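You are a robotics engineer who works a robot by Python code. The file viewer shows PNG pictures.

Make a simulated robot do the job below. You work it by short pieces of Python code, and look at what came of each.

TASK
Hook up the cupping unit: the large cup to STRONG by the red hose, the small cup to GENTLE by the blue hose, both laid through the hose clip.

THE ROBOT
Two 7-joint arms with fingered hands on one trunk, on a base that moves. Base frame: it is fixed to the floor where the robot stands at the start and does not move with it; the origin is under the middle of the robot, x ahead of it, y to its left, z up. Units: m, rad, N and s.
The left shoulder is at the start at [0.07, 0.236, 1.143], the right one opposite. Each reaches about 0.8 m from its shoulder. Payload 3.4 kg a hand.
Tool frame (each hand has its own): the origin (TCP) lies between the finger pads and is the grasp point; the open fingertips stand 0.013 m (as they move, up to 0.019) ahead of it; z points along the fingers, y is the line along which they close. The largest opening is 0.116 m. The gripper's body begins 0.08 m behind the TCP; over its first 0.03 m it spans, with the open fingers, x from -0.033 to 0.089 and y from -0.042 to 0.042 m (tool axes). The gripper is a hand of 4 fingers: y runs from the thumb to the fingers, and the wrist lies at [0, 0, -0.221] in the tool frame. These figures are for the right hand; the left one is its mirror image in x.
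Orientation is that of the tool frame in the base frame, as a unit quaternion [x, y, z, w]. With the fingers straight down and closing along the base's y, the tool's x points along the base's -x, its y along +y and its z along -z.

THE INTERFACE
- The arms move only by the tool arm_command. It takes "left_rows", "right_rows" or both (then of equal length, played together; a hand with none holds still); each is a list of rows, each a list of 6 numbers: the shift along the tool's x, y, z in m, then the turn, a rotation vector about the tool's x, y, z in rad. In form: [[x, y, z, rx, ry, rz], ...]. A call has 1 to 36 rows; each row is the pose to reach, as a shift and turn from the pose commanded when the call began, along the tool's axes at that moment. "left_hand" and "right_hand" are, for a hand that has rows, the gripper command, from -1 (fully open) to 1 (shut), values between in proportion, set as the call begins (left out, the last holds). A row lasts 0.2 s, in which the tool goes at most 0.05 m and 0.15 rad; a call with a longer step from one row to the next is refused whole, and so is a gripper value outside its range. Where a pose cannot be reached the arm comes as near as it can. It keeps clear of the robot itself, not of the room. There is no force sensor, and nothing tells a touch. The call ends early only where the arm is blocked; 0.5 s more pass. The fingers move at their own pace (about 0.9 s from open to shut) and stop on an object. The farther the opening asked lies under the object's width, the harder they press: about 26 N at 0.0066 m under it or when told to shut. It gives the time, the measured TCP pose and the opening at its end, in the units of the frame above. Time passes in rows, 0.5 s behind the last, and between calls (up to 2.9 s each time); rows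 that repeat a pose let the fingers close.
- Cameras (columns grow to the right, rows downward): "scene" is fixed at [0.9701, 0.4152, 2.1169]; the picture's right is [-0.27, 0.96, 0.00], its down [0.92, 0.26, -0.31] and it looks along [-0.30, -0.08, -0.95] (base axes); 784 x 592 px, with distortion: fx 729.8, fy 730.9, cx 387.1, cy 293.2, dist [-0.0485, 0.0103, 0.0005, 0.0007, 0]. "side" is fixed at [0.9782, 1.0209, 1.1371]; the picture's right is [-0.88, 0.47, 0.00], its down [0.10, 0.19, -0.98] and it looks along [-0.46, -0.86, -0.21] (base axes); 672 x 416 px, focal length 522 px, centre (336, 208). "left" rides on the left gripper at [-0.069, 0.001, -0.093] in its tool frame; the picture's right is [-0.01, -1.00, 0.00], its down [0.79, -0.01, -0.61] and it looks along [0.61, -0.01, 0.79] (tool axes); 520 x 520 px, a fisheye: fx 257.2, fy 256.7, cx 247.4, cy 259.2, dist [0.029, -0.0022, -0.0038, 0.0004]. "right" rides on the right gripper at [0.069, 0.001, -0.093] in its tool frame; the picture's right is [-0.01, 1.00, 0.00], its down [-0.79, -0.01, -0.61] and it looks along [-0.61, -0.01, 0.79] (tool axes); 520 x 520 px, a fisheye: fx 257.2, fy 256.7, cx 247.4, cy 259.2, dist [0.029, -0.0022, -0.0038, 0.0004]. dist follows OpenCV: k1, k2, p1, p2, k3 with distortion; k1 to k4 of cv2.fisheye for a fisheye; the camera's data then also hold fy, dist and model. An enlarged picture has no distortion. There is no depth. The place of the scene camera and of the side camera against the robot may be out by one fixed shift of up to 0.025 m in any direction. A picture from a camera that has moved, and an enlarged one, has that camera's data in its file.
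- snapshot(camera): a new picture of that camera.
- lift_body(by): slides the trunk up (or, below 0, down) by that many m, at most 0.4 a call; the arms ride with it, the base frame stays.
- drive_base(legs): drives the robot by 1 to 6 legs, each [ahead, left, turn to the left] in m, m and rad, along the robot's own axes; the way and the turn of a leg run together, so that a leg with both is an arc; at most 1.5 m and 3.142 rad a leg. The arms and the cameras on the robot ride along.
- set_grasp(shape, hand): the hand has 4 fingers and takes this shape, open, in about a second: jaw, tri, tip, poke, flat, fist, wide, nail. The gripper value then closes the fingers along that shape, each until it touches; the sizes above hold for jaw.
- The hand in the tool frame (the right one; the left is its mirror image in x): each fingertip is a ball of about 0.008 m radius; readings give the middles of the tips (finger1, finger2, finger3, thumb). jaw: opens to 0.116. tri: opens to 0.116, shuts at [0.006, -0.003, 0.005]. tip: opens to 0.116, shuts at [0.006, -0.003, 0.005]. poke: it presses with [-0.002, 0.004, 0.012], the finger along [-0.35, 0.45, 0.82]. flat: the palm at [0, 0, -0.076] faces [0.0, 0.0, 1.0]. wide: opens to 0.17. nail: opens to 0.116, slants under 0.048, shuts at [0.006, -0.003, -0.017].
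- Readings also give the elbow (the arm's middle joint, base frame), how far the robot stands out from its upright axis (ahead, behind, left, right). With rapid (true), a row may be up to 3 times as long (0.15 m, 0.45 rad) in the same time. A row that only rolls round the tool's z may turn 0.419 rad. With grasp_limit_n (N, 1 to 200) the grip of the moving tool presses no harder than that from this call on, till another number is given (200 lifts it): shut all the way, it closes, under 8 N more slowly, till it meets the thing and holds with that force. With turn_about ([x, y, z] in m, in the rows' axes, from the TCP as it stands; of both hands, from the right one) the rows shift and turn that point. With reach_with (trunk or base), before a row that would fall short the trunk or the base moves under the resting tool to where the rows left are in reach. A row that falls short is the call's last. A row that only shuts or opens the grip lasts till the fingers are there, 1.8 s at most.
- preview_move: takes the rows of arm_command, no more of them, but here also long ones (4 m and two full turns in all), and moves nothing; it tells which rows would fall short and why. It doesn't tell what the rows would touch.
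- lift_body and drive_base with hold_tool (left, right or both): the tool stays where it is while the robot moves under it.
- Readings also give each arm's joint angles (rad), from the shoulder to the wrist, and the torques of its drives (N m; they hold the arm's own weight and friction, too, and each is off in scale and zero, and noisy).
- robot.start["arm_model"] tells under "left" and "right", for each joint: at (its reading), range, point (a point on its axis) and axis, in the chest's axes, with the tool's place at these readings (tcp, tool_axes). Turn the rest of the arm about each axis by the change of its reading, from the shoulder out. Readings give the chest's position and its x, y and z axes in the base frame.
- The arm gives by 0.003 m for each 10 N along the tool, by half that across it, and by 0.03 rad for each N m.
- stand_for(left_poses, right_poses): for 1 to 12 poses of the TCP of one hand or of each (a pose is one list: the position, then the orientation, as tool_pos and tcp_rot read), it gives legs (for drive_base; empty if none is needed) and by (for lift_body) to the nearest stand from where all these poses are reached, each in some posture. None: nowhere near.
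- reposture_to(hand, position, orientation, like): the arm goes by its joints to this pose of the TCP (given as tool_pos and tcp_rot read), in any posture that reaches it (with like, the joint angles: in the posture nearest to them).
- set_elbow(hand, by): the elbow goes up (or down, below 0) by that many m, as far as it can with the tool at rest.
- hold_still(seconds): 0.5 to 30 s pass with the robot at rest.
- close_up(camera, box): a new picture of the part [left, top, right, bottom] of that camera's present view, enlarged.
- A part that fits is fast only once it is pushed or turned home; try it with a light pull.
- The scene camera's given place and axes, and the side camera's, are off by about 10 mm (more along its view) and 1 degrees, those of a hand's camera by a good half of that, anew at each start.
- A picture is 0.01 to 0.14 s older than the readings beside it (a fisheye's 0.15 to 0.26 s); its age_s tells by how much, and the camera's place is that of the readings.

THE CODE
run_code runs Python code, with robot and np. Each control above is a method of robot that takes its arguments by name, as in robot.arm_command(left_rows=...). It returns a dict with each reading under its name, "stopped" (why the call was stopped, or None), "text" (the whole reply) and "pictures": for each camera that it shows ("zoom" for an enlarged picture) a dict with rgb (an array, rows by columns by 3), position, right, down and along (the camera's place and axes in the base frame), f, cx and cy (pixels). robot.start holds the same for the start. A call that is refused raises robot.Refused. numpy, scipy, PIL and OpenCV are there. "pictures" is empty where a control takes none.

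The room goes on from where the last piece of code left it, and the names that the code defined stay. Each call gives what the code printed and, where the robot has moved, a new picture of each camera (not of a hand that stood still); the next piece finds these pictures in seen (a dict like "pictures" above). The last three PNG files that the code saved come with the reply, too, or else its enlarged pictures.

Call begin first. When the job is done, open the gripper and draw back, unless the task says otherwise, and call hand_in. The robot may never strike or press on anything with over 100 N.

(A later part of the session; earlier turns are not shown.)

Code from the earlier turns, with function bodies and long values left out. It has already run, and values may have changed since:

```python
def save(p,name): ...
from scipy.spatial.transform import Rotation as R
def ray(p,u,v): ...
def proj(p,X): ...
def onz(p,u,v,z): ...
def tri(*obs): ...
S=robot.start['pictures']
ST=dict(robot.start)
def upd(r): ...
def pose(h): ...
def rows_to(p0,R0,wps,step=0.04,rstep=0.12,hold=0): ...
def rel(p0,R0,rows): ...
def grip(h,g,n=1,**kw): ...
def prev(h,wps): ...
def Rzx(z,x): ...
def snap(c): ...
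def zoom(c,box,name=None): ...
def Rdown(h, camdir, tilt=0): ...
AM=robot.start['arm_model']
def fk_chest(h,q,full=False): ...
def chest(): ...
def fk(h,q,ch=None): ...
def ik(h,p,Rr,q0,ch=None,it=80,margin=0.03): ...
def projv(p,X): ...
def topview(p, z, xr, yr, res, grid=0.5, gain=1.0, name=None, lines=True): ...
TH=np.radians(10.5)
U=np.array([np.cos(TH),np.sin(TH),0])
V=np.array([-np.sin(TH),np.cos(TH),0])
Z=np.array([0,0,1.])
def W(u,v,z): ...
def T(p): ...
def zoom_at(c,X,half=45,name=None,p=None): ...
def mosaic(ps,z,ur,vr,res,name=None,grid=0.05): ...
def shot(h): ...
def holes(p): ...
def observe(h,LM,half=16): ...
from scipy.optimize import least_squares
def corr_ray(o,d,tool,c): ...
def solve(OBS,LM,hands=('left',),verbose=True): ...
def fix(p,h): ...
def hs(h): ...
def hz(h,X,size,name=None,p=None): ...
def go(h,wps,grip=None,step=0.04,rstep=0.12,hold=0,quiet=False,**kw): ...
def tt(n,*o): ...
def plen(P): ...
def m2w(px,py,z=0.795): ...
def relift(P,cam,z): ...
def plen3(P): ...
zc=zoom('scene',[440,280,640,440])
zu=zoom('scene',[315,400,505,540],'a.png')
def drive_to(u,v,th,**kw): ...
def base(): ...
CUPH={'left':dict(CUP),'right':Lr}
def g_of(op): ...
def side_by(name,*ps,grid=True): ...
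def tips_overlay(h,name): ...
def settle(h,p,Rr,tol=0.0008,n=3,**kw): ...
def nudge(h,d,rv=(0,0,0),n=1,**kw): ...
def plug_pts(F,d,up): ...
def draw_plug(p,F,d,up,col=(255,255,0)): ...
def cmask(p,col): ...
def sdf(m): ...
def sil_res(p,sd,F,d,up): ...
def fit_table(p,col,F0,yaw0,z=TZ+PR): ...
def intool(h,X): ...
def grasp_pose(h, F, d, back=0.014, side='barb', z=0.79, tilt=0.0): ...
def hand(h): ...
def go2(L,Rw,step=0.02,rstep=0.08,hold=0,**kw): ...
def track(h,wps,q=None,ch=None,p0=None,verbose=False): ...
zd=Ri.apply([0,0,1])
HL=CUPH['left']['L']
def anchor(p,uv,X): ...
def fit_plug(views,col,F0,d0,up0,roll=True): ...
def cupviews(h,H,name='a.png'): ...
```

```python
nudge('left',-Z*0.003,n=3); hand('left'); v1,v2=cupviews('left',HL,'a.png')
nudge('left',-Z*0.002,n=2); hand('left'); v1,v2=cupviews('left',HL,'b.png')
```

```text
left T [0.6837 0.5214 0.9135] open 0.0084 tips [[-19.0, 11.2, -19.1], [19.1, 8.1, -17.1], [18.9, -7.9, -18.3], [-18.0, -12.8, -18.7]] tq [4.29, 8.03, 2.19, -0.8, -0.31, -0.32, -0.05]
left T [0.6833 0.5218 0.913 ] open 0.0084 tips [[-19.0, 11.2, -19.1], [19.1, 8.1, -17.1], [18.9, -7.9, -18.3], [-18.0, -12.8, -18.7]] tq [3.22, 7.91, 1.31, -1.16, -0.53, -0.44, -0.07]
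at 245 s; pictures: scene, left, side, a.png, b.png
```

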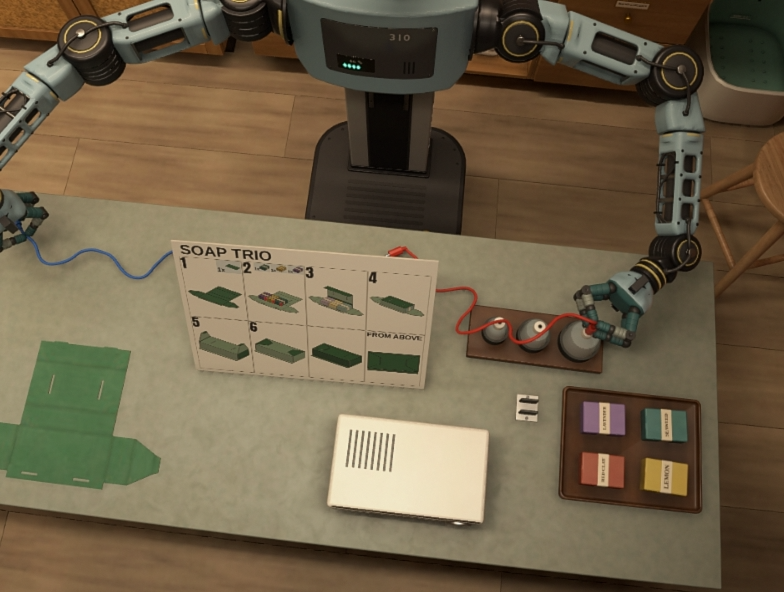

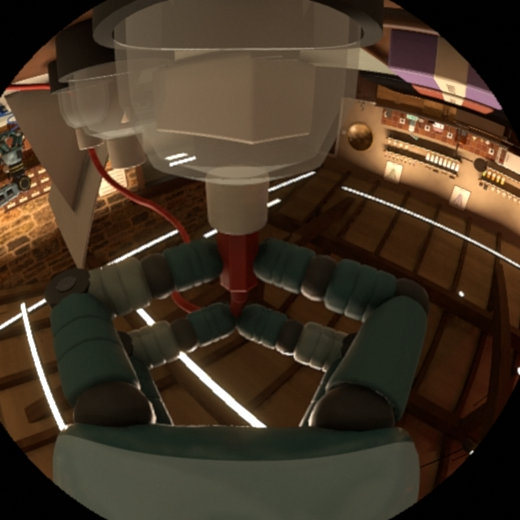

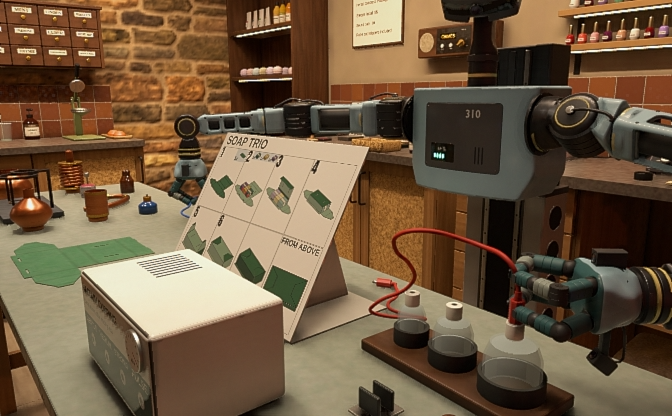

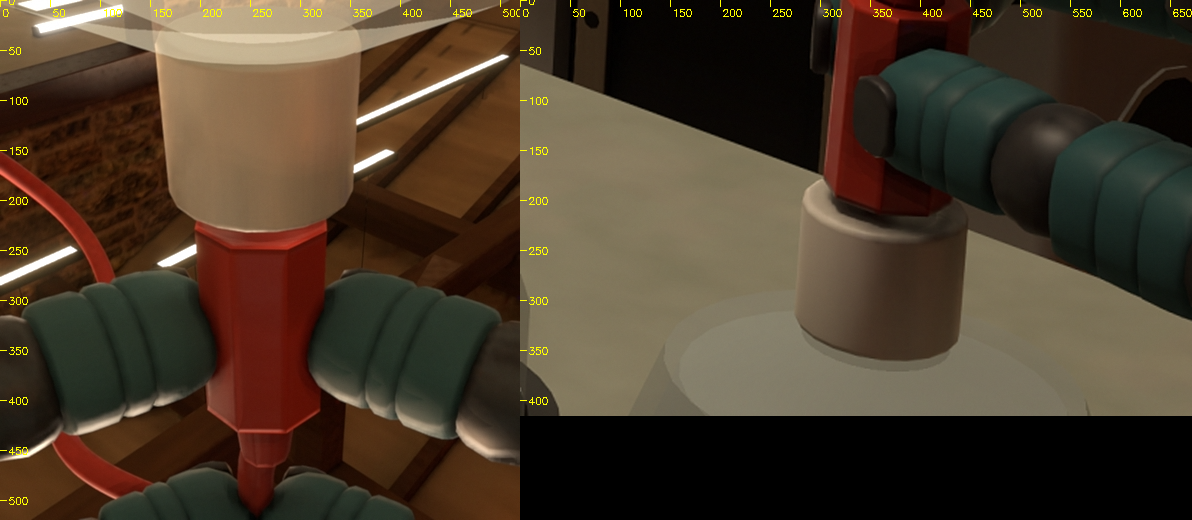

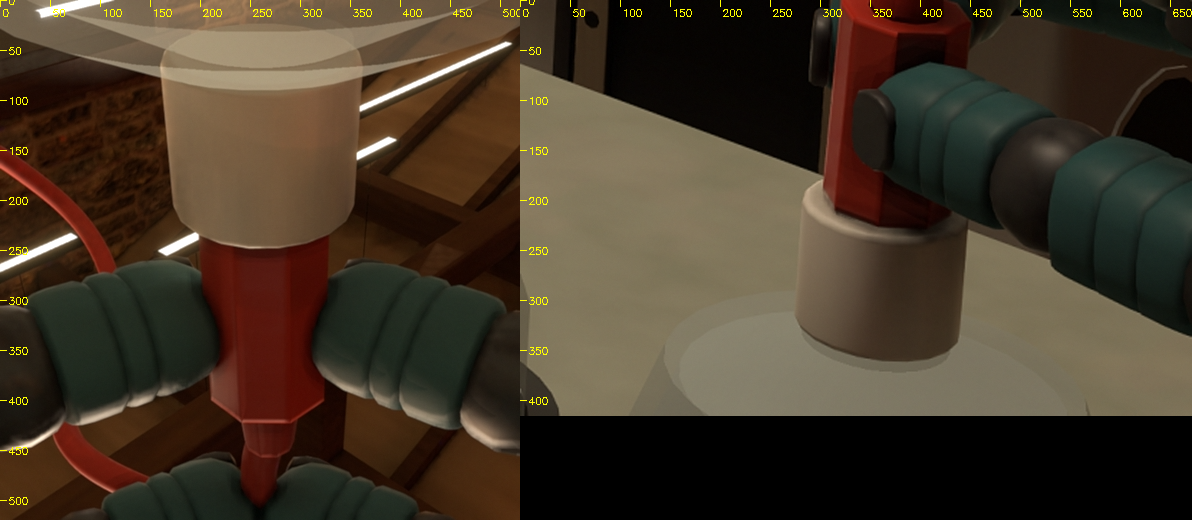

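```python
nudge('left',-Z*0.002,n=2); hand('left'); s1=zoom_at('side',HL+Z*0.012,24)
nudge('left',Z*0.009,n=4); hand('left'); s2=zoom_at('side',HL+Z*0.012,24)
side_by('a.png',s1,s2)
nudge('left',Z*0.002,n=2); hand('left'); s1=zoom_at('side',HL+Z*0.012,24)
side_by('b.png',s1,zoom_at('side',HL-Z*0.04,60))
```

```text
left T [0.6834 0.5216 0.9128] open 0.0084 tips [[-19.0, 11.2, -19.1], [19.1, 8.1, -17.1], [18.9, -7.9, -18.3], [-18.0, -12.8, -18.7]] tq [1.46, 7.41, 0.16, -1.18, -0.84, -0.69, -0.05]
left T [0.6838 0.5231 0.9162] open 0.0082 tips [[-19.0, 11.2, -19.1], [19.1, 8.1, -17.1], [18.9, -7.9, -18.3], [-18.0, -12.8, -18.7]] tq [11.14, 8.96, 6.93, -0.26, 0.81, 0.37, -0.06]
left T [0.6832 0.5226 0.9172] open 0.0082 tips [[-19.0, 11.2, -19.1], [18.7, 9.2, -16.8], [18.9, -7.9, -18.3], [-18.0, -12.8, -18.7]] tq [12.02, 9.35, 6.69, -0.33, 0.76, 0.38, 0.02]
at 248 s; pictures: scene, left, side, a.png, b.png
```

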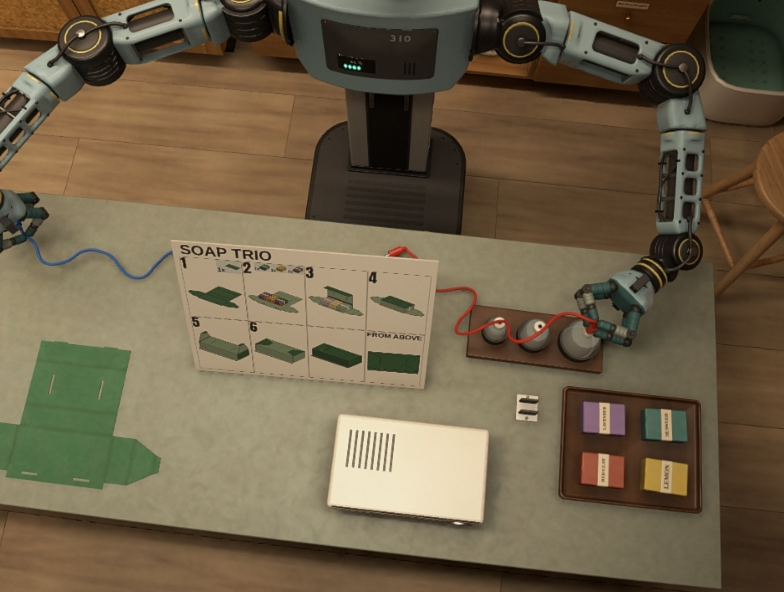

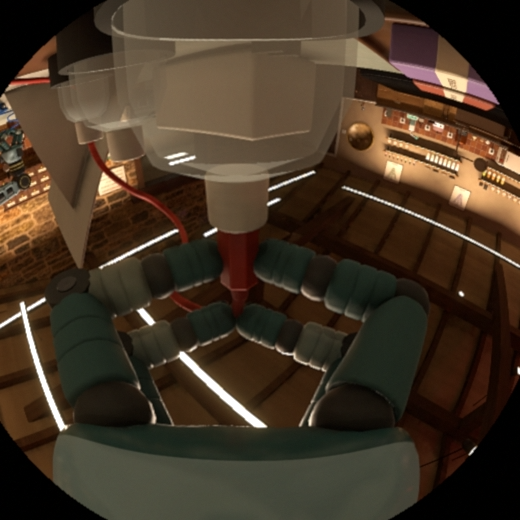

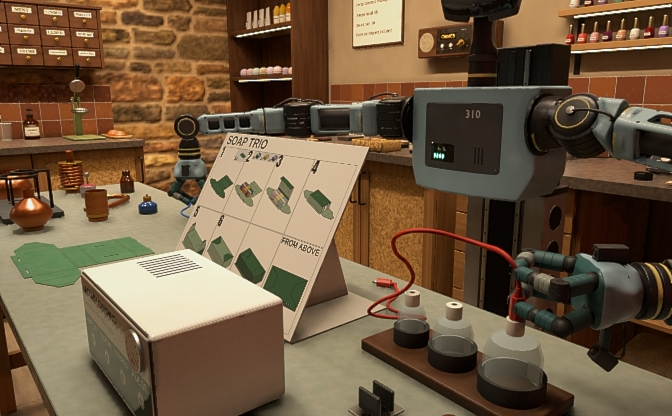

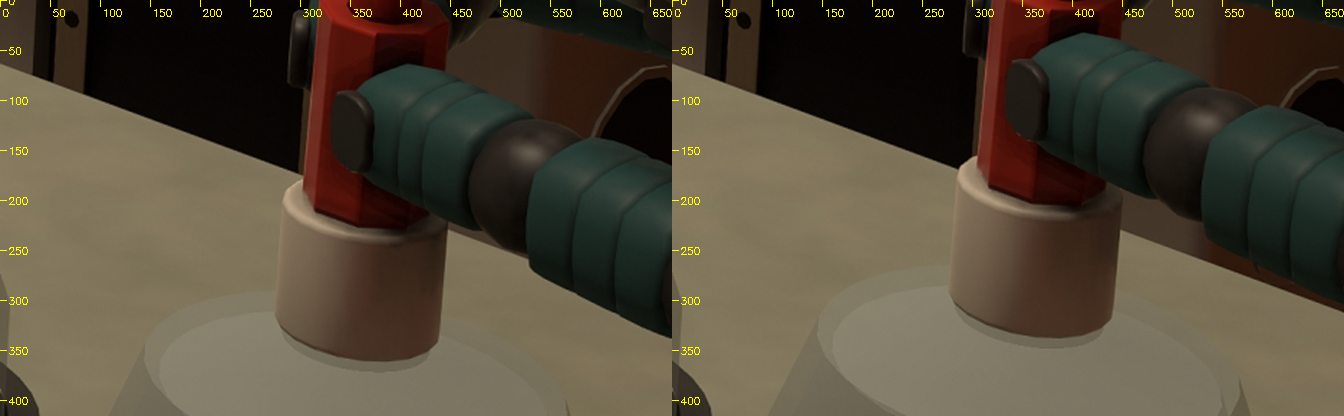

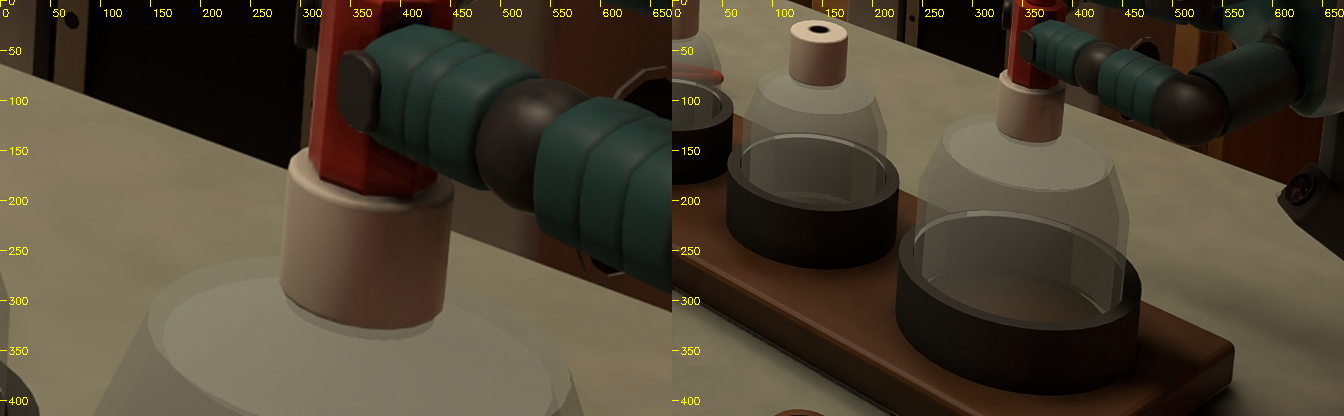

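```python
nudge('left',-Z*0.004,n=2); hand('left')
grip('left',g_of(0.032),4); hand('left')
nudge('left',-zd*0.06+Z*0.004,n=6); hand('left')
side_by('a.png',zoom_at('side',HL-Z*0.0,70))
```

```text
left T [0.6828 0.5225 0.9126] open 0.0082 tips [[-19.0, 11.2, -19.1], [18.7, 9.2, -16.8], [18.9, -7.9, -18.3], [-18.0, -12.8, -18.7]] tq [10.72, 9.42, 6.53, -0.65, 0.81, 0.38, 0.0]
left T [0.6824 0.5224 0.9127] open 0.0322 tips [[-18.6, 23.9, -18.4], [19.1, 23.7, -17.8], [19.1, -23.3, -17.4], [-17.9, -24.4, -16.7]] tq [10.7, 9.05, 6.34, -0.56, 0.66, 0.25, -0.04]
left T [0.6394 0.5626 0.9156] open 0.0322 tips [[-18.6, 23.9, -18.4], [19.1, 23.7, -17.8], [19.1, -23.3, -17.4], [-17.9, -24.4, -16.7]] tq [8.26, 9.56, 6.1, -1.65, 0.6, 0.4, -0.02]
at 252 s; pictures: scene, left, side, a.png
```

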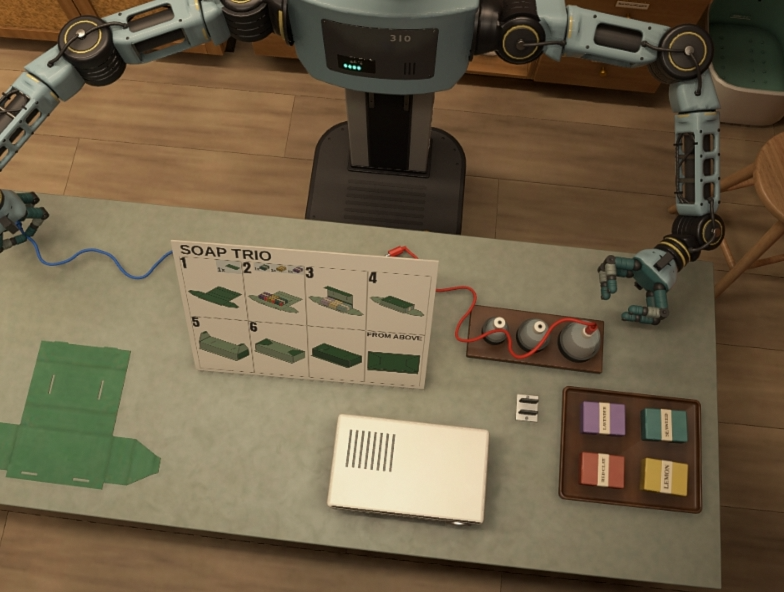

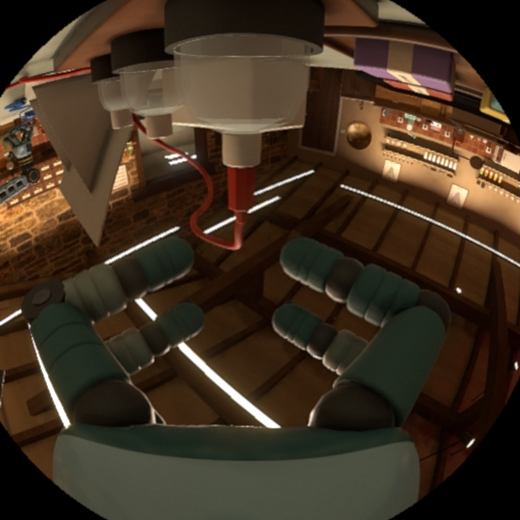

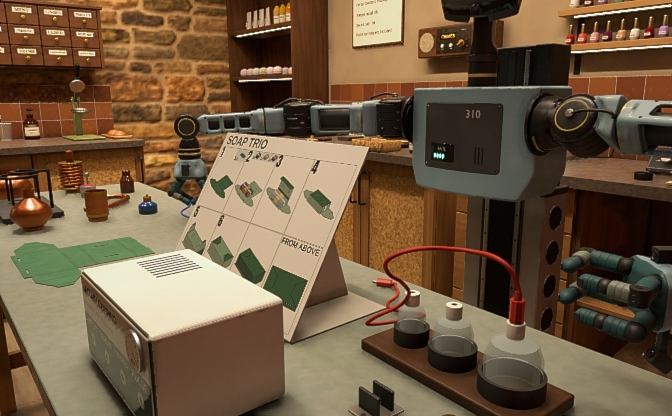

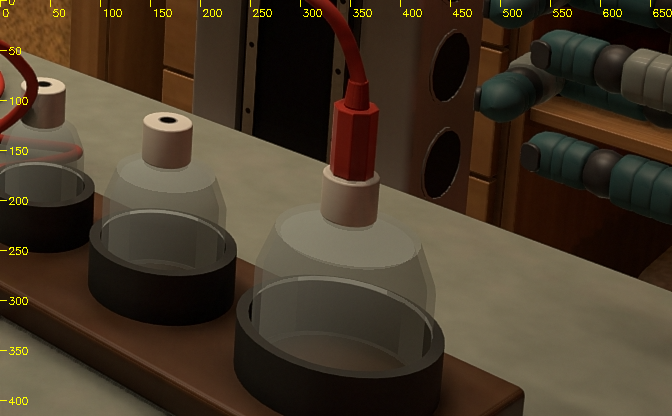

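```python
Rr=pose('right')[1]
go('right',[(W(0.57,-0.50,0.78),Rr)],step=0.01)
nudge('right',-Z*(pose('right')[0][2]-0.7725),n=3); hand('right')
grip('right',g_of(0.03),3)
go('right',[(W(0.57,-0.50,0.86),Rr)],step=0.02)
go('right',[(W(0.50,-0.40,1.0),Rdown('right',TH+0.3,0)),(W(0.45,-0.20,1.08),Rdown('right',TH,0))])
p,Rl=pose('left')
go('left',[(p-zd*0.03+Z*0.05,Rl),(W(0.60,0.62,1.02),Rdown('left',TH-0.75,0.9)),(W(0.55,0.60,1.03),Rdown('left',TH-0.3,0.2))])
```

```text
right at T [ 0.5693 -0.5013  0.7803] err [-0.7 -1.3  0.3] rot err 0.0 open 0.0077 q [1.414, 1.321, -1.578, 0.96, 1.637, -1.421, -2.763]
right T [ 0.5705 -0.5009  0.772 ] open 0.0077 tips [[18.4, 13.2, -18.9], [-18.5, 8.0, -17.1], [-19.4, -8.5, -17.3], [19.7, -13.1, -19.1]] tq [9.09, 1.76, 4.98, -1.09, 0.05, 0.02, -0.05]
right at T [ 0.5711 -0.5022  0.8606] err [ 1.1 -2.2  0.6] rot err 0.003 open 0.0304 q [1.569, 1.335, -1.504, 0.977, 1.541, -1.625, -2.754]
right at T [ 0.4494 -0.1952  1.0785] err [-0.6  4.8 -1.5] rot err 0.006 open 0.0305 q [0.298, 2.241, 0.218, 2.04, 2.405, -1.705, -1.063]
left at T [0.5514 0.6003 1.0314] err [1.4 0.3 1.4] rot err 0.003 open 0.0322 q [0.024, 2.562, -0.347, 1.623, -0.449, 1.194, 0.967]
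at 267 s; pictures: scene, right, left, side
```

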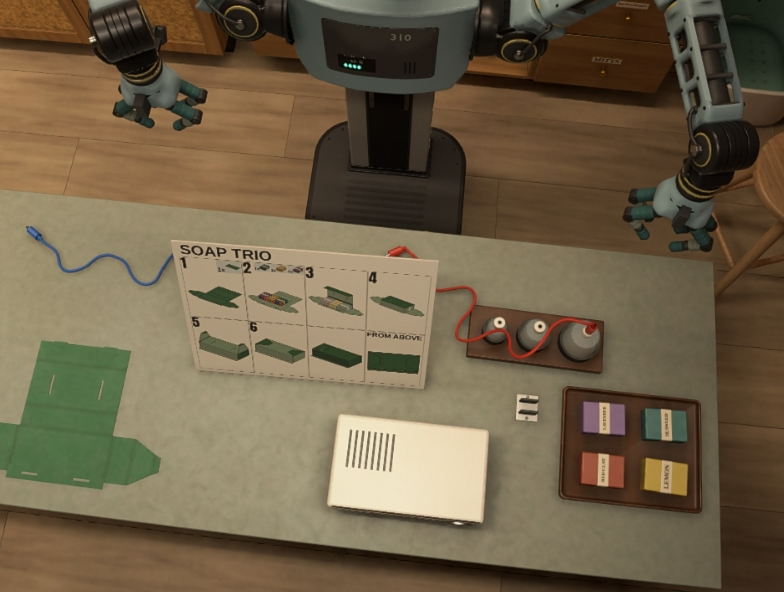

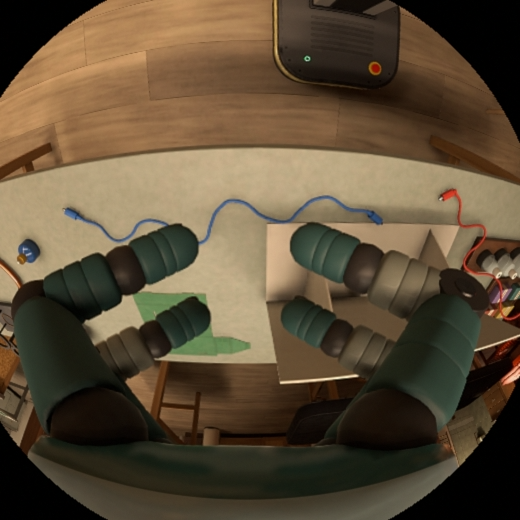

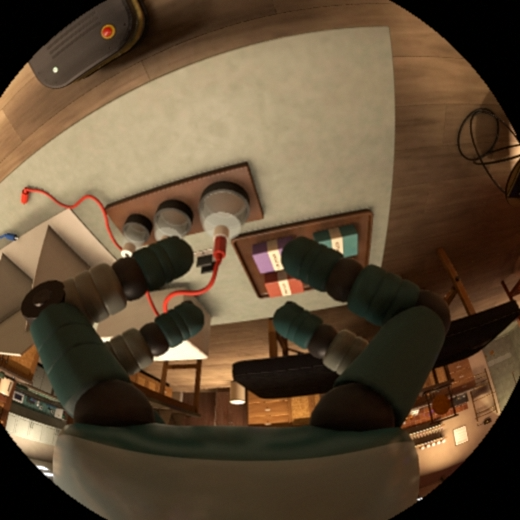

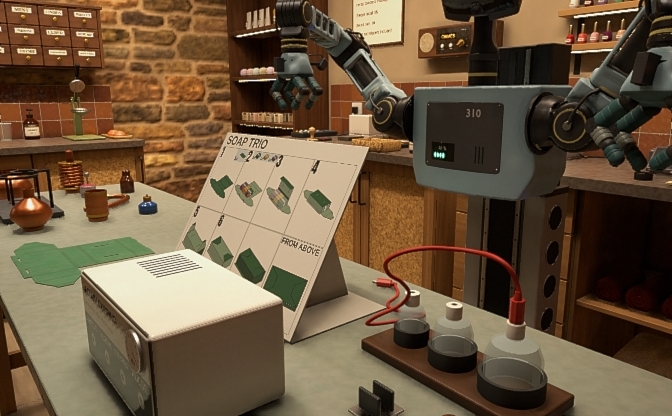

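```python
upd(robot.lift_body(by=0.12))
go('right',[(W(0.42,-0.17,1.18),Rdown('right',TH,0))])
go('left',[(W(0.47,0.50,1.14),Rdown('left',TH-0.6,0.0))])
drive_to(0.36,0.34,0)
print(T(pose('left')[0]),T(pose('right')[0]))
upd(robot.set_grasp(shape='jaw',hand='left'))
Rv=Rdown('left',TH-np.pi/2,0.75)
prev('left',[(W(0.80,0.62,1.0),Rv),(W(0.806,0.60,0.89),Rv)])
track('left',[(W(0.80,0.62,1.0),Rv),(W(0.806,0.60,0.89),Rv)]);
```

```text
right at T [ 0.4202 -0.1705  1.1806] err [ 0.2 -0.5  0.6] rot err 0.004 open 0.0305 q [0.401, 2.213, 0.195, 2.199, 2.435, -1.672, -0.965]
left at T [0.4674 0.4999 1.1415] err [-2.6 -0.1  1.5] rot err 0.004 open 0.0322 q [0.311, 2.375, -0.122, 2.051, -0.777, 1.45, 1.216]
base T [0.3586 0.339 ] heading 0.0007 chest z 1.1846 out [0.402, 0.263, 0.498, 0.532]
[0.6929 0.7093 1.143 ] [0.6439 0.0387 1.1806]
every row is in reach
left fingertips at the last pose, as now bent (base frame): [[0.617, 0.734, 0.874], [0.622, 0.707, 0.9], [0.75, 0.731, 0.9], [0.743, 0.757, 0.875]]
[-1.1   2.06  0.51  1.62 -0.38  0.91 -0.27] worst 0.0002 maxstep 0.14 min|q6| 0.91 elbow [0.56 0.81 1.23] wrist [0.81 0.75 1.05]
at 274 s; pictures: scene, right, left, side
```

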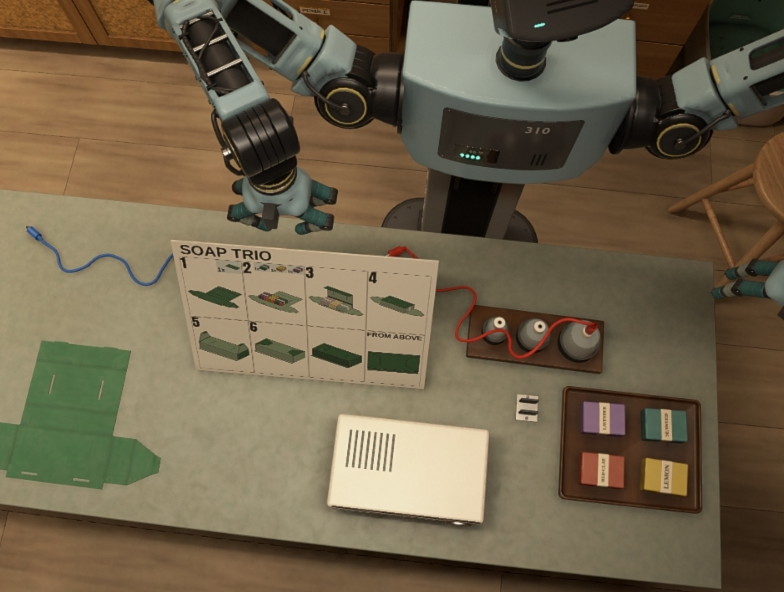

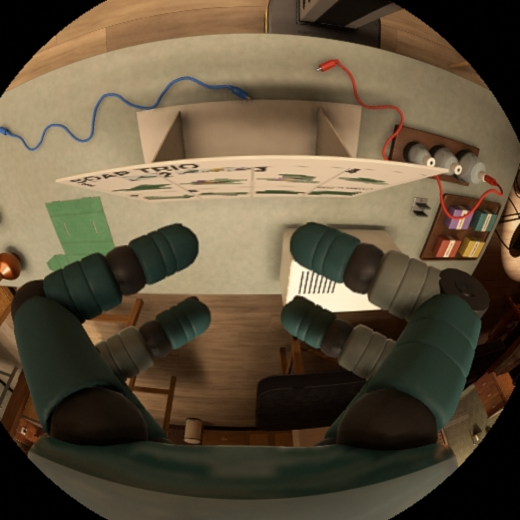

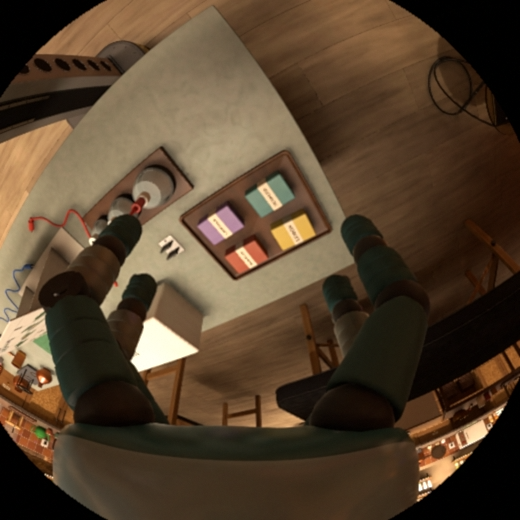

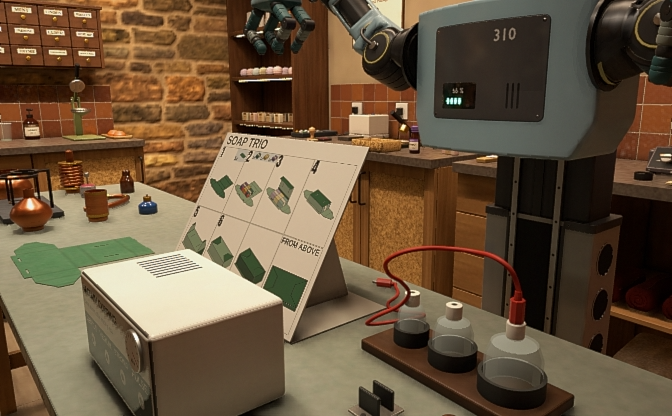

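```python
go('left',[(W(0.80,0.64,1.05),Rv),(W(0.81,0.62,0.93),Rv)],hold=2)
CL=W(0.806,0.446,0.795)
K1=hz('left',CL,0.08); K2=hz('left',W(0.93,0.37,0.83),0.28); side_by('a.png',K1,K2)
Rv2=Rdown('left',TH-np.pi/2-0.4,0.75)
prev('left',[(W(0.95,0.58,0.95),Rv2),(W(1.05,0.5,0.95),Rdown('left',TH-np.pi/2-0.5,0.3))])
```

```text
left at T [0.8088 0.6201 0.9291] err [-1.2  0.1 -0.9] rot err 0.001 open 0.115 q [-0.911, 2.009, 0.419, 1.641, -0.415, 1.002, -0.211]
left hand would fall short: row 1, 2 (row 1: joint 1, 2 at its end (1 is at the shoulder); short by 0.067 m and 0.192 rad; no clear posture reaches the last pose from here; it does with the base 0.2 m ahead and 0.0 to the left; with reach_with the robot looks for a place from which the rows are in reach)
left fingertips at the last pose, as now bent (base frame): [[0.884, 0.718, 0.942], [0.873, 0.684, 0.953], [0.998, 0.643, 0.953], [1.01, 0.676, 0.943]]
at 278 s; pictures: scene, left, side, a.png
```

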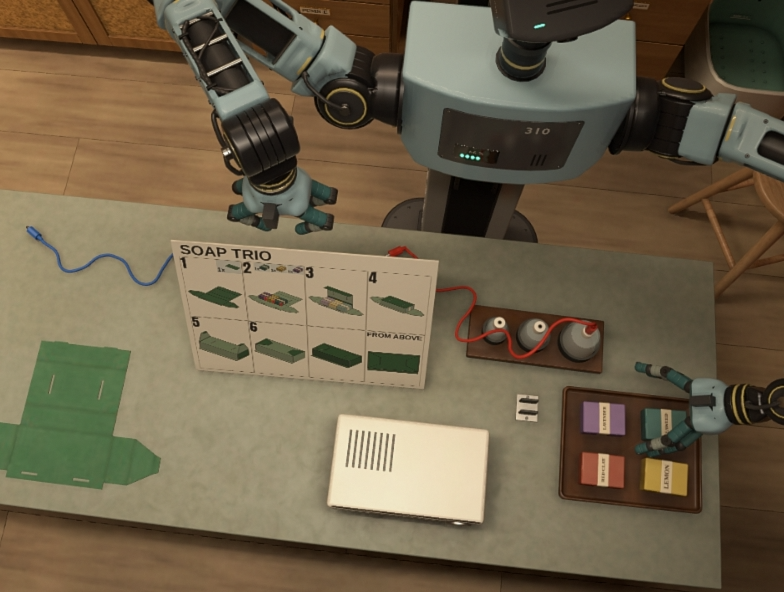

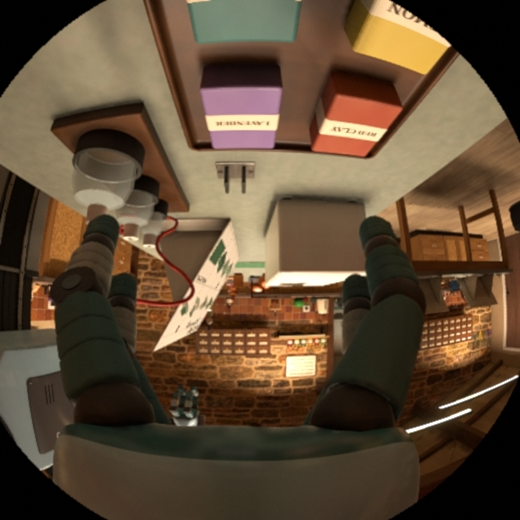

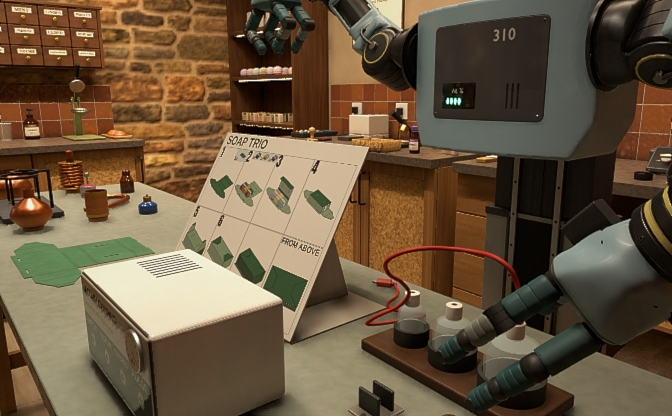

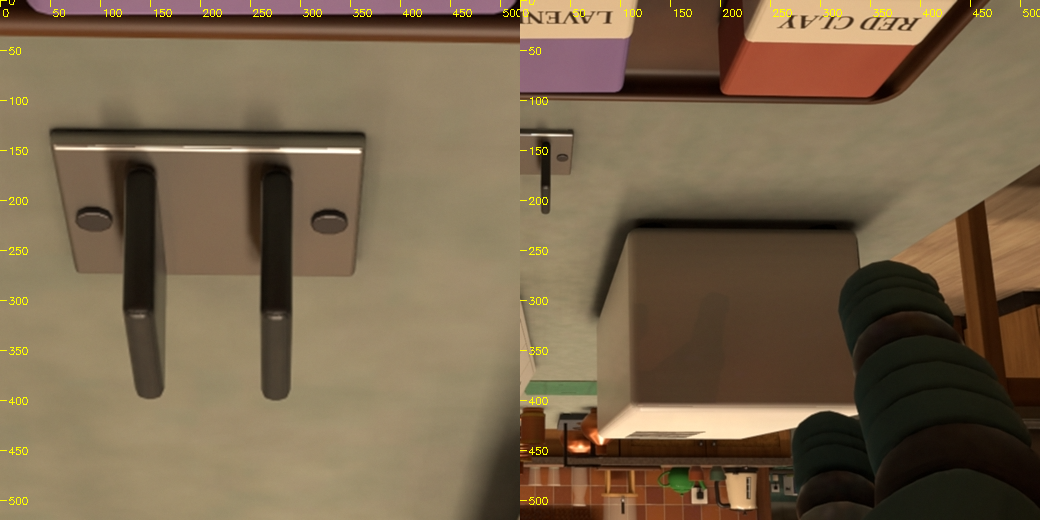

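```python
# calibrate the fixed cameras on points measured with the hand cameras
CUPm={k:(CUPH['left'][k]+CUPH['right'][k])/2 for k in 'LMS'}
def apply_cam(p,c):
    q=dict(p); Rc=R.from_rotvec(c[3:]); q['position']=np.array(p['position'])+c[:3]
    for k in('right','down','along'): q[k]=Rc.apply(p[k])
    return q
def calib_fixed(obs):
    def f(c): return np.r_[np.concatenate([np.cross(X-ray(apply_cam(p,c),*uv)[0],ray(apply_cam(p,c),*uv)[1])/0.0012 for p,uv,X in obs]),c[:3]/0.015,c[3:]/0.015]
    s=least_squares(f,np.zeros(6),loss='soft_l1'); print(s.x,np.round(np.linalg.norm(s.fun[:-6].reshape(-1,3),axis=1)*1.2,1)); return s.x
S0=S['scene']
obs=[(zc,(240.7,155.3),CUPm['S']),(zc,(389.7,170.3),CUPm['M']),(zc,(570.7,188.3),CUPm['L']),(zc,(344.5,431.5),W(0.7865,0.4465,0.784)),
     (S0,(542.5,253.3),W(0.4955,0.462,0.789)),(S0,(259,228),W(0.502,-0.088,0.789)),(S0,(494,271),W(0.541,0.371,0.789))]
CS=calib_fixed(obs[:5])
def sc(p): return apply_cam(p,CS)
for uv in[(243,4),]: pass
for nm,uv in[('rear-left',(100,63)),('rear-right',(718,128)),('front-right',(694,517)),('front-left',(49,445))]:
    print(nm,T(onz(sc(zu),*uv,0.908)))
print('K2 top rear',T(tri((K2,634-520,405),(sc(zu),718,128))[0]),'bottom',T(onz(K2,628-520,229,0.785)),T(onz(K2,857-520,229,0.785)))
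print('clip',T(onz(K1,51,130,0.78)),T(onz(K1,365,133,0.78)),T(onz(K1,93,218,0.784)),T(onz(K1,329,221,0.784)),'walls',T(onz(K1,141,166,0.783)),T(onz(K1,276,168,0.783)))
for nm,uv in [('table far',(400,545)),('table far2',(700,585)),('board bl',(194,369)),('board br',(424,388)),('tray',(563,386)),('tray',(558,498))]: print(nm,T(onz(sc(S0),*uv,0.78)))
```

```text
[-0.0003  0.0048  0.0092 -0.0154 -0.0077  0.0106] [2.3 0.8 0.8 6.4 1. ]
rear-left [0.8627 0.1172 0.908 ]
rear-right [0.8633 0.3681 0.908 ]
front-right [1.0133 0.368  0.908 ]
front-left [1.0126 0.1159 0.908 ]
K2 top rear [0.8628 0.3683 0.9058] bottom [0.8636 0.3506 0.785 ] [1.0177 0.351  0.785 ]
clip [0.7741 0.463  0.78  ] [0.8229 0.4623 0.78  ] [0.7787 0.4435 0.784 ] [0.8177 0.4427 0.784 ] walls [0.7877 0.4578 0.783 ] [0.809  0.4573 0.783 ]
table far [1.0621 0.2393 0.78  ]
table far2 [1.0767 0.7618 0.78  ]
board bl [ 0.7897 -0.1791  0.78  ]
board br [0.7813 0.2563 0.78  ]
tray [0.7519 0.513  0.78  ]
tray [0.9544 0.5112 0.78  ]
at 278 s; pictures: none, as the robot has not moved
```

```python
def jac_force(h,tq0,tq):
    c,C=chest(); p,A,pts,axs=fk_chest(h,ST[h+'_joint angles'],True)
    J=np.cross(axs,p-pts)@C.T
    w=np.array([1,1,1,1,2,2,2.]); F=np.linalg.lstsq(J*w[:,None],(np.array(tq)-tq0)*w,rcond=None)[0]; return T(F)
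Rp=Rdown('left',TH-np.pi/2,0.6)
go('left',[(W(0.88,0.52,0.93),Rp)],grip=g_of(0.004),grasp_limit_n=10)
go('left',[(W(0.885,0.43,0.85),Rp),(W(0.885,0.405,0.84),Rp)],step=0.02,hold=1)
tq0=np.array(ST['left_joint torques']); u0=zoom('scene',[315,380,525,540])
for i in range(5):
    nudge('left',-V*0.004,n=2); print(T(pose('left')[0]),jac_force('left',tq0,ST['left_joint torques']))
    if np.linalg.norm(jac_force('left',tq0,ST['left_joint torques']))>20: break
u1=zoom('scene',[315,380,525,540]); side_by('a.png',u0,u1)
```

```text
left at T [0.8795 0.5212 0.9319] err [-0.5  1.2  1.9] rot err 0.005 open 0.0817 q [-1.063, 2.449, 0.564, 1.501, -0.314, 0.859, -0.012]
SHORT: ['left hand out of reach, approached as far as the arm can: row 4 (row 4: joint 1, 2 at its end (1 is at the shoulder); short by 0.018 m and 0.0 rad)']
left at T [0.8823 0.4788 0.8971] err [-2.7 73.8 57.1] rot err 0.005 open 0.035 q [-1.164, 2.555, 0.586, 1.482, -0.269, 0.74, -0.014]
[0.882  0.4765 0.898 ] [ 0.9474 -2.2805 -2.5599]
[0.8806 0.4725 0.8998] [ 0.4602 -0.3553 -0.8932]
[0.8803 0.4687 0.8998] [ 0.5673 -1.4757 -0.8669]
[0.8787 0.4665 0.8999] [ 0.2323 -0.7639 -1.9237]
[0.8785 0.4636 0.9008] [ 0.7286 -1.5015 -1.791 ]
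at 286 s; pictures: scene, left, side, a.png
```

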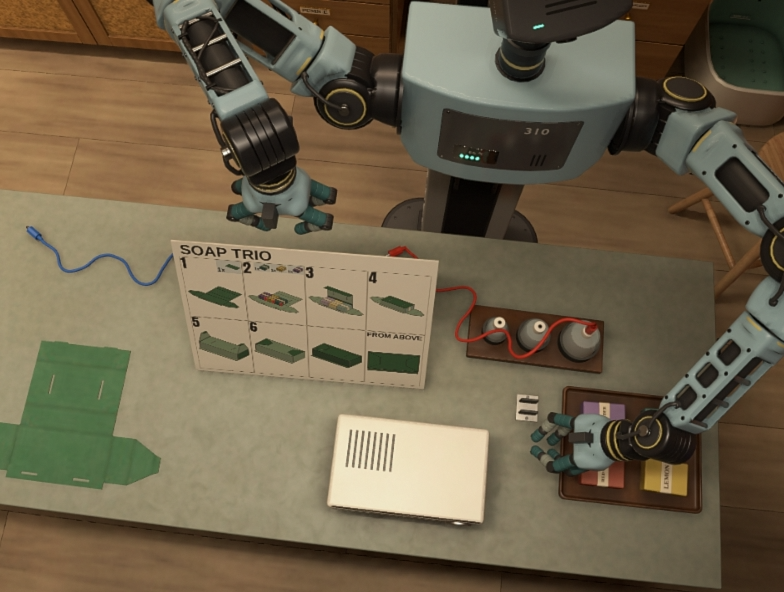

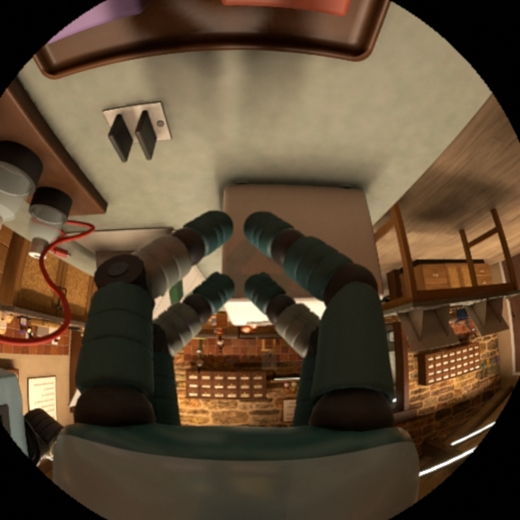

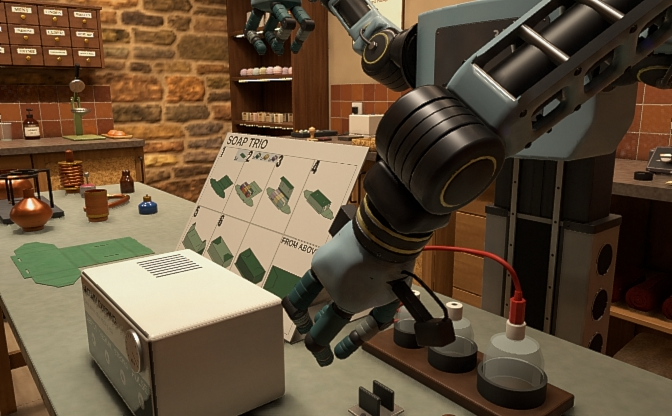

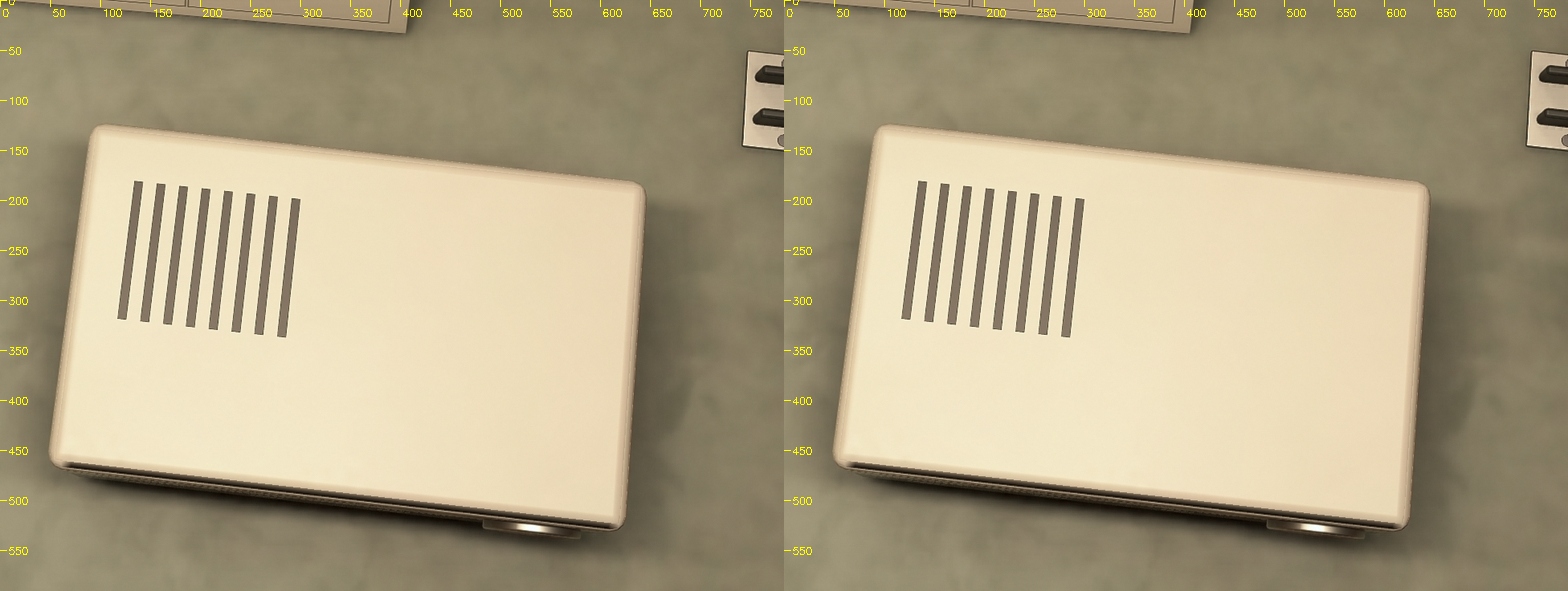

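```python
def postures(h,p,Rr,n=60,ch=None,show=6,seed=0):
    rg=np.array(AM[h]['range']); rs=np.random.RandomState(seed); out=[]
    for i in range(n):
        q,e=ik(h,p,Rr,rg[:,0]+(rg[:,1]-rg[:,0])*rs.uniform(0.1,0.9,7),ch,it=60)
        if e<1e-3:
            m=np.minimum(q-rg[:,0],rg[:,1]-q).min(); el=T(fk(h,q,ch)[2][3]); out.append((m,q,el))
    out.sort(key=lambda a:-a[0]); res=[]
    for m,q,el in out:
        if all(np.abs(q-r[1]).max()>0.5 for r in res): res.append((m,q,el))
    for m,q,el in res[:show]: print(round(m,2),np.round(q,2),'elbow',np.round(el,2))
    return res
postures('left',W(0.885,0.39,0.84),Rp,show=10);
print(ST['chest position'])
```

```text
0.92 [ 1.04  0.57 -1.27  1.34 -1.5   1.09  0.58] elbow [0.64 0.7  1.07]
0.75 [ 1.39  0.57 -1.82  1.34 -1.08  0.83  0.49] elbow [0.67 0.7  1.13]
0.49 [ 0.63  0.26 -0.53  1.34 -2.09  1.51  0.48] elbow [0.61 0.63 0.98]
0.44 [ 0.92  0.53 -1.09  1.34  1.51 -1.19 -2.56] elbow [0.63 0.69 1.05]
0.37 [ 1.36  0.58 -1.76  1.34  2.01 -0.86 -2.64] elbow [0.66 0.7  1.13]
0.32 [ 0.61  0.24 -0.48  1.34  1.01 -1.54 -2.68] elbow [0.6  0.62 0.98]
0.19 [ 1.72  0.4  -2.38  1.34 -0.39  0.62  0.14] elbow [0.69 0.66 1.2 ]
0.05 [ 0.52 -0.26  0.12  1.34 -2.81  1.82  0.1 ] elbow [0.58 0.51 0.97]
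[0.2926, 0.3971, 1.184]
at 286 s; pictures: none, as the robot has not moved
```

```python
def repost(h,p,Rr,like):
    r=upd(robot.reposture_to(hand=h,position=[float(x) for x in p],orientation=[float(x) for x in Rr.as_quat()],like=[float(x) for x in like]))
    print(h,'T',T(pose(h)[0]),'q',ST[h+'_joint angles'],'elbow',T(ST[h+'_elbow'])); return r
go('left',[(W(0.85,0.55,1.0),Rp),(W(0.78,0.66,1.10),Rp)])
q,e=ik('left',W(0.82,0.60,1.08),Rp,[1.39,0.57,-1.82,1.34,-1.08,0.83,0.49]); print(q,e)
repost('left',W(0.82,0.60,1.08),Rp,q)
prev('left',[(W(0.88,0.52,0.93),Rp),(W(0.885,0.43,0.85),Rp),(W(0.885,0.39,0.84),Rp)]);
```

```text
left at T [0.7821 0.6598 1.0999] err [ 2.1 -0.2 -0.1] rot err 0.008 open 0.0035 q [-0.183, 2.011, 0.171, 1.702, -0.539, 1.388, 0.106]
[ 1.8695  1.2502 -1.6925  1.6744 -0.9154  1.4643  0.439 ] 1.6836466845348396e-05
left T [0.8206 0.5996 1.0805] q [1.759, 1.267, -1.569, 1.698, -0.953, 1.471, 0.459] elbow [0.5337 0.8263 1.209 ]
every row is in reach
left fingertips at the last pose, as now bent (base frame): [[0.786, 0.557, 0.824], [0.792, 0.526, 0.845], [0.811, 0.53, 0.845], [0.806, 0.56, 0.824]]
at 292 s; pictures: scene, left, side
```

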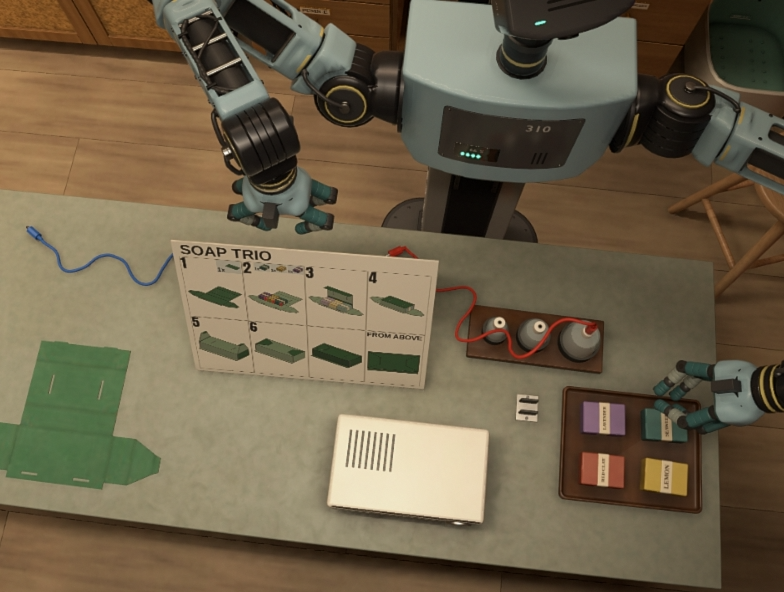

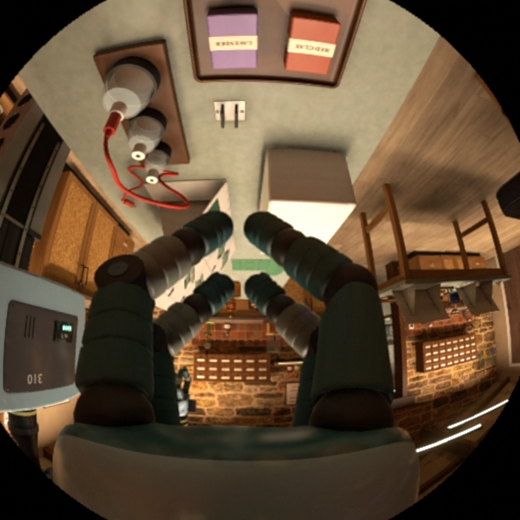

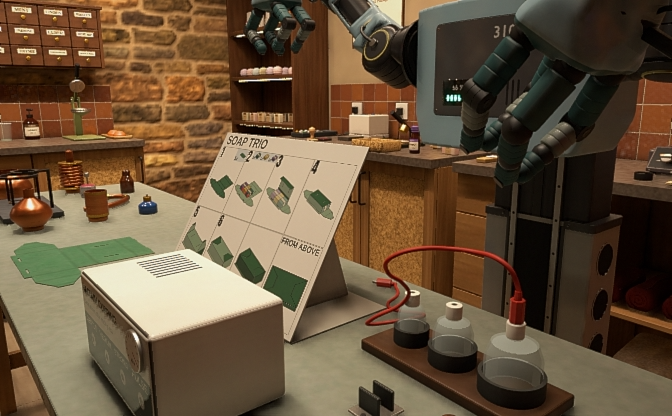

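```python
ok=go('left',[(W(0.885,0.52,0.93),Rp)]) and go('left',[(W(0.888,0.43,0.85),Rp),(W(0.888,0.403,0.84),Rp)],step=0.02,hold=1)
if ok:
    tq0=np.array(ST['left_joint torques']); u0=zoom('scene',[315,380,525,540])
    for i in range(5):
        nudge('left',-V*0.004,n=2); F_=jac_force('left',tq0,ST['left_joint torques']); print(T(pose('left')[0]),F_)
        if np.linalg.norm(F_)>17: break
    u1=zoom('scene',[315,380,525,540]); side_by('a.png',u0,u1)
```

```text
left at T [0.8841 0.5211 0.9294] err [-0.9  1.1 -0.6] rot err 0.007 open 0.0035 q [1.466, 0.93, -1.653, 1.47, -1.058, 1.131, 0.368]
left at T [0.8898 0.402  0.839 ] err [ 1.8 -1.  -1. ] rot err 0.005 open 0.0035 q [1.339, 0.602, -1.742, 1.333, -1.14, 0.867, 0.485]
[0.8891 0.3981 0.8389] [-0.1598 -0.1373  0.0576]
[0.89   0.3969 0.8385] [-0.727  -5.443   0.7755]
[0.8901 0.3965 0.8382] [  1.0096 -12.7703  -0.7035]
[0.8887 0.3932 0.8388] [  1.7168 -13.8969   0.623 ]
[0.8881 0.3909 0.8406] [  1.2339 -13.2325   1.7847]
at 300 s; pictures: scene, left, side, a.png
```

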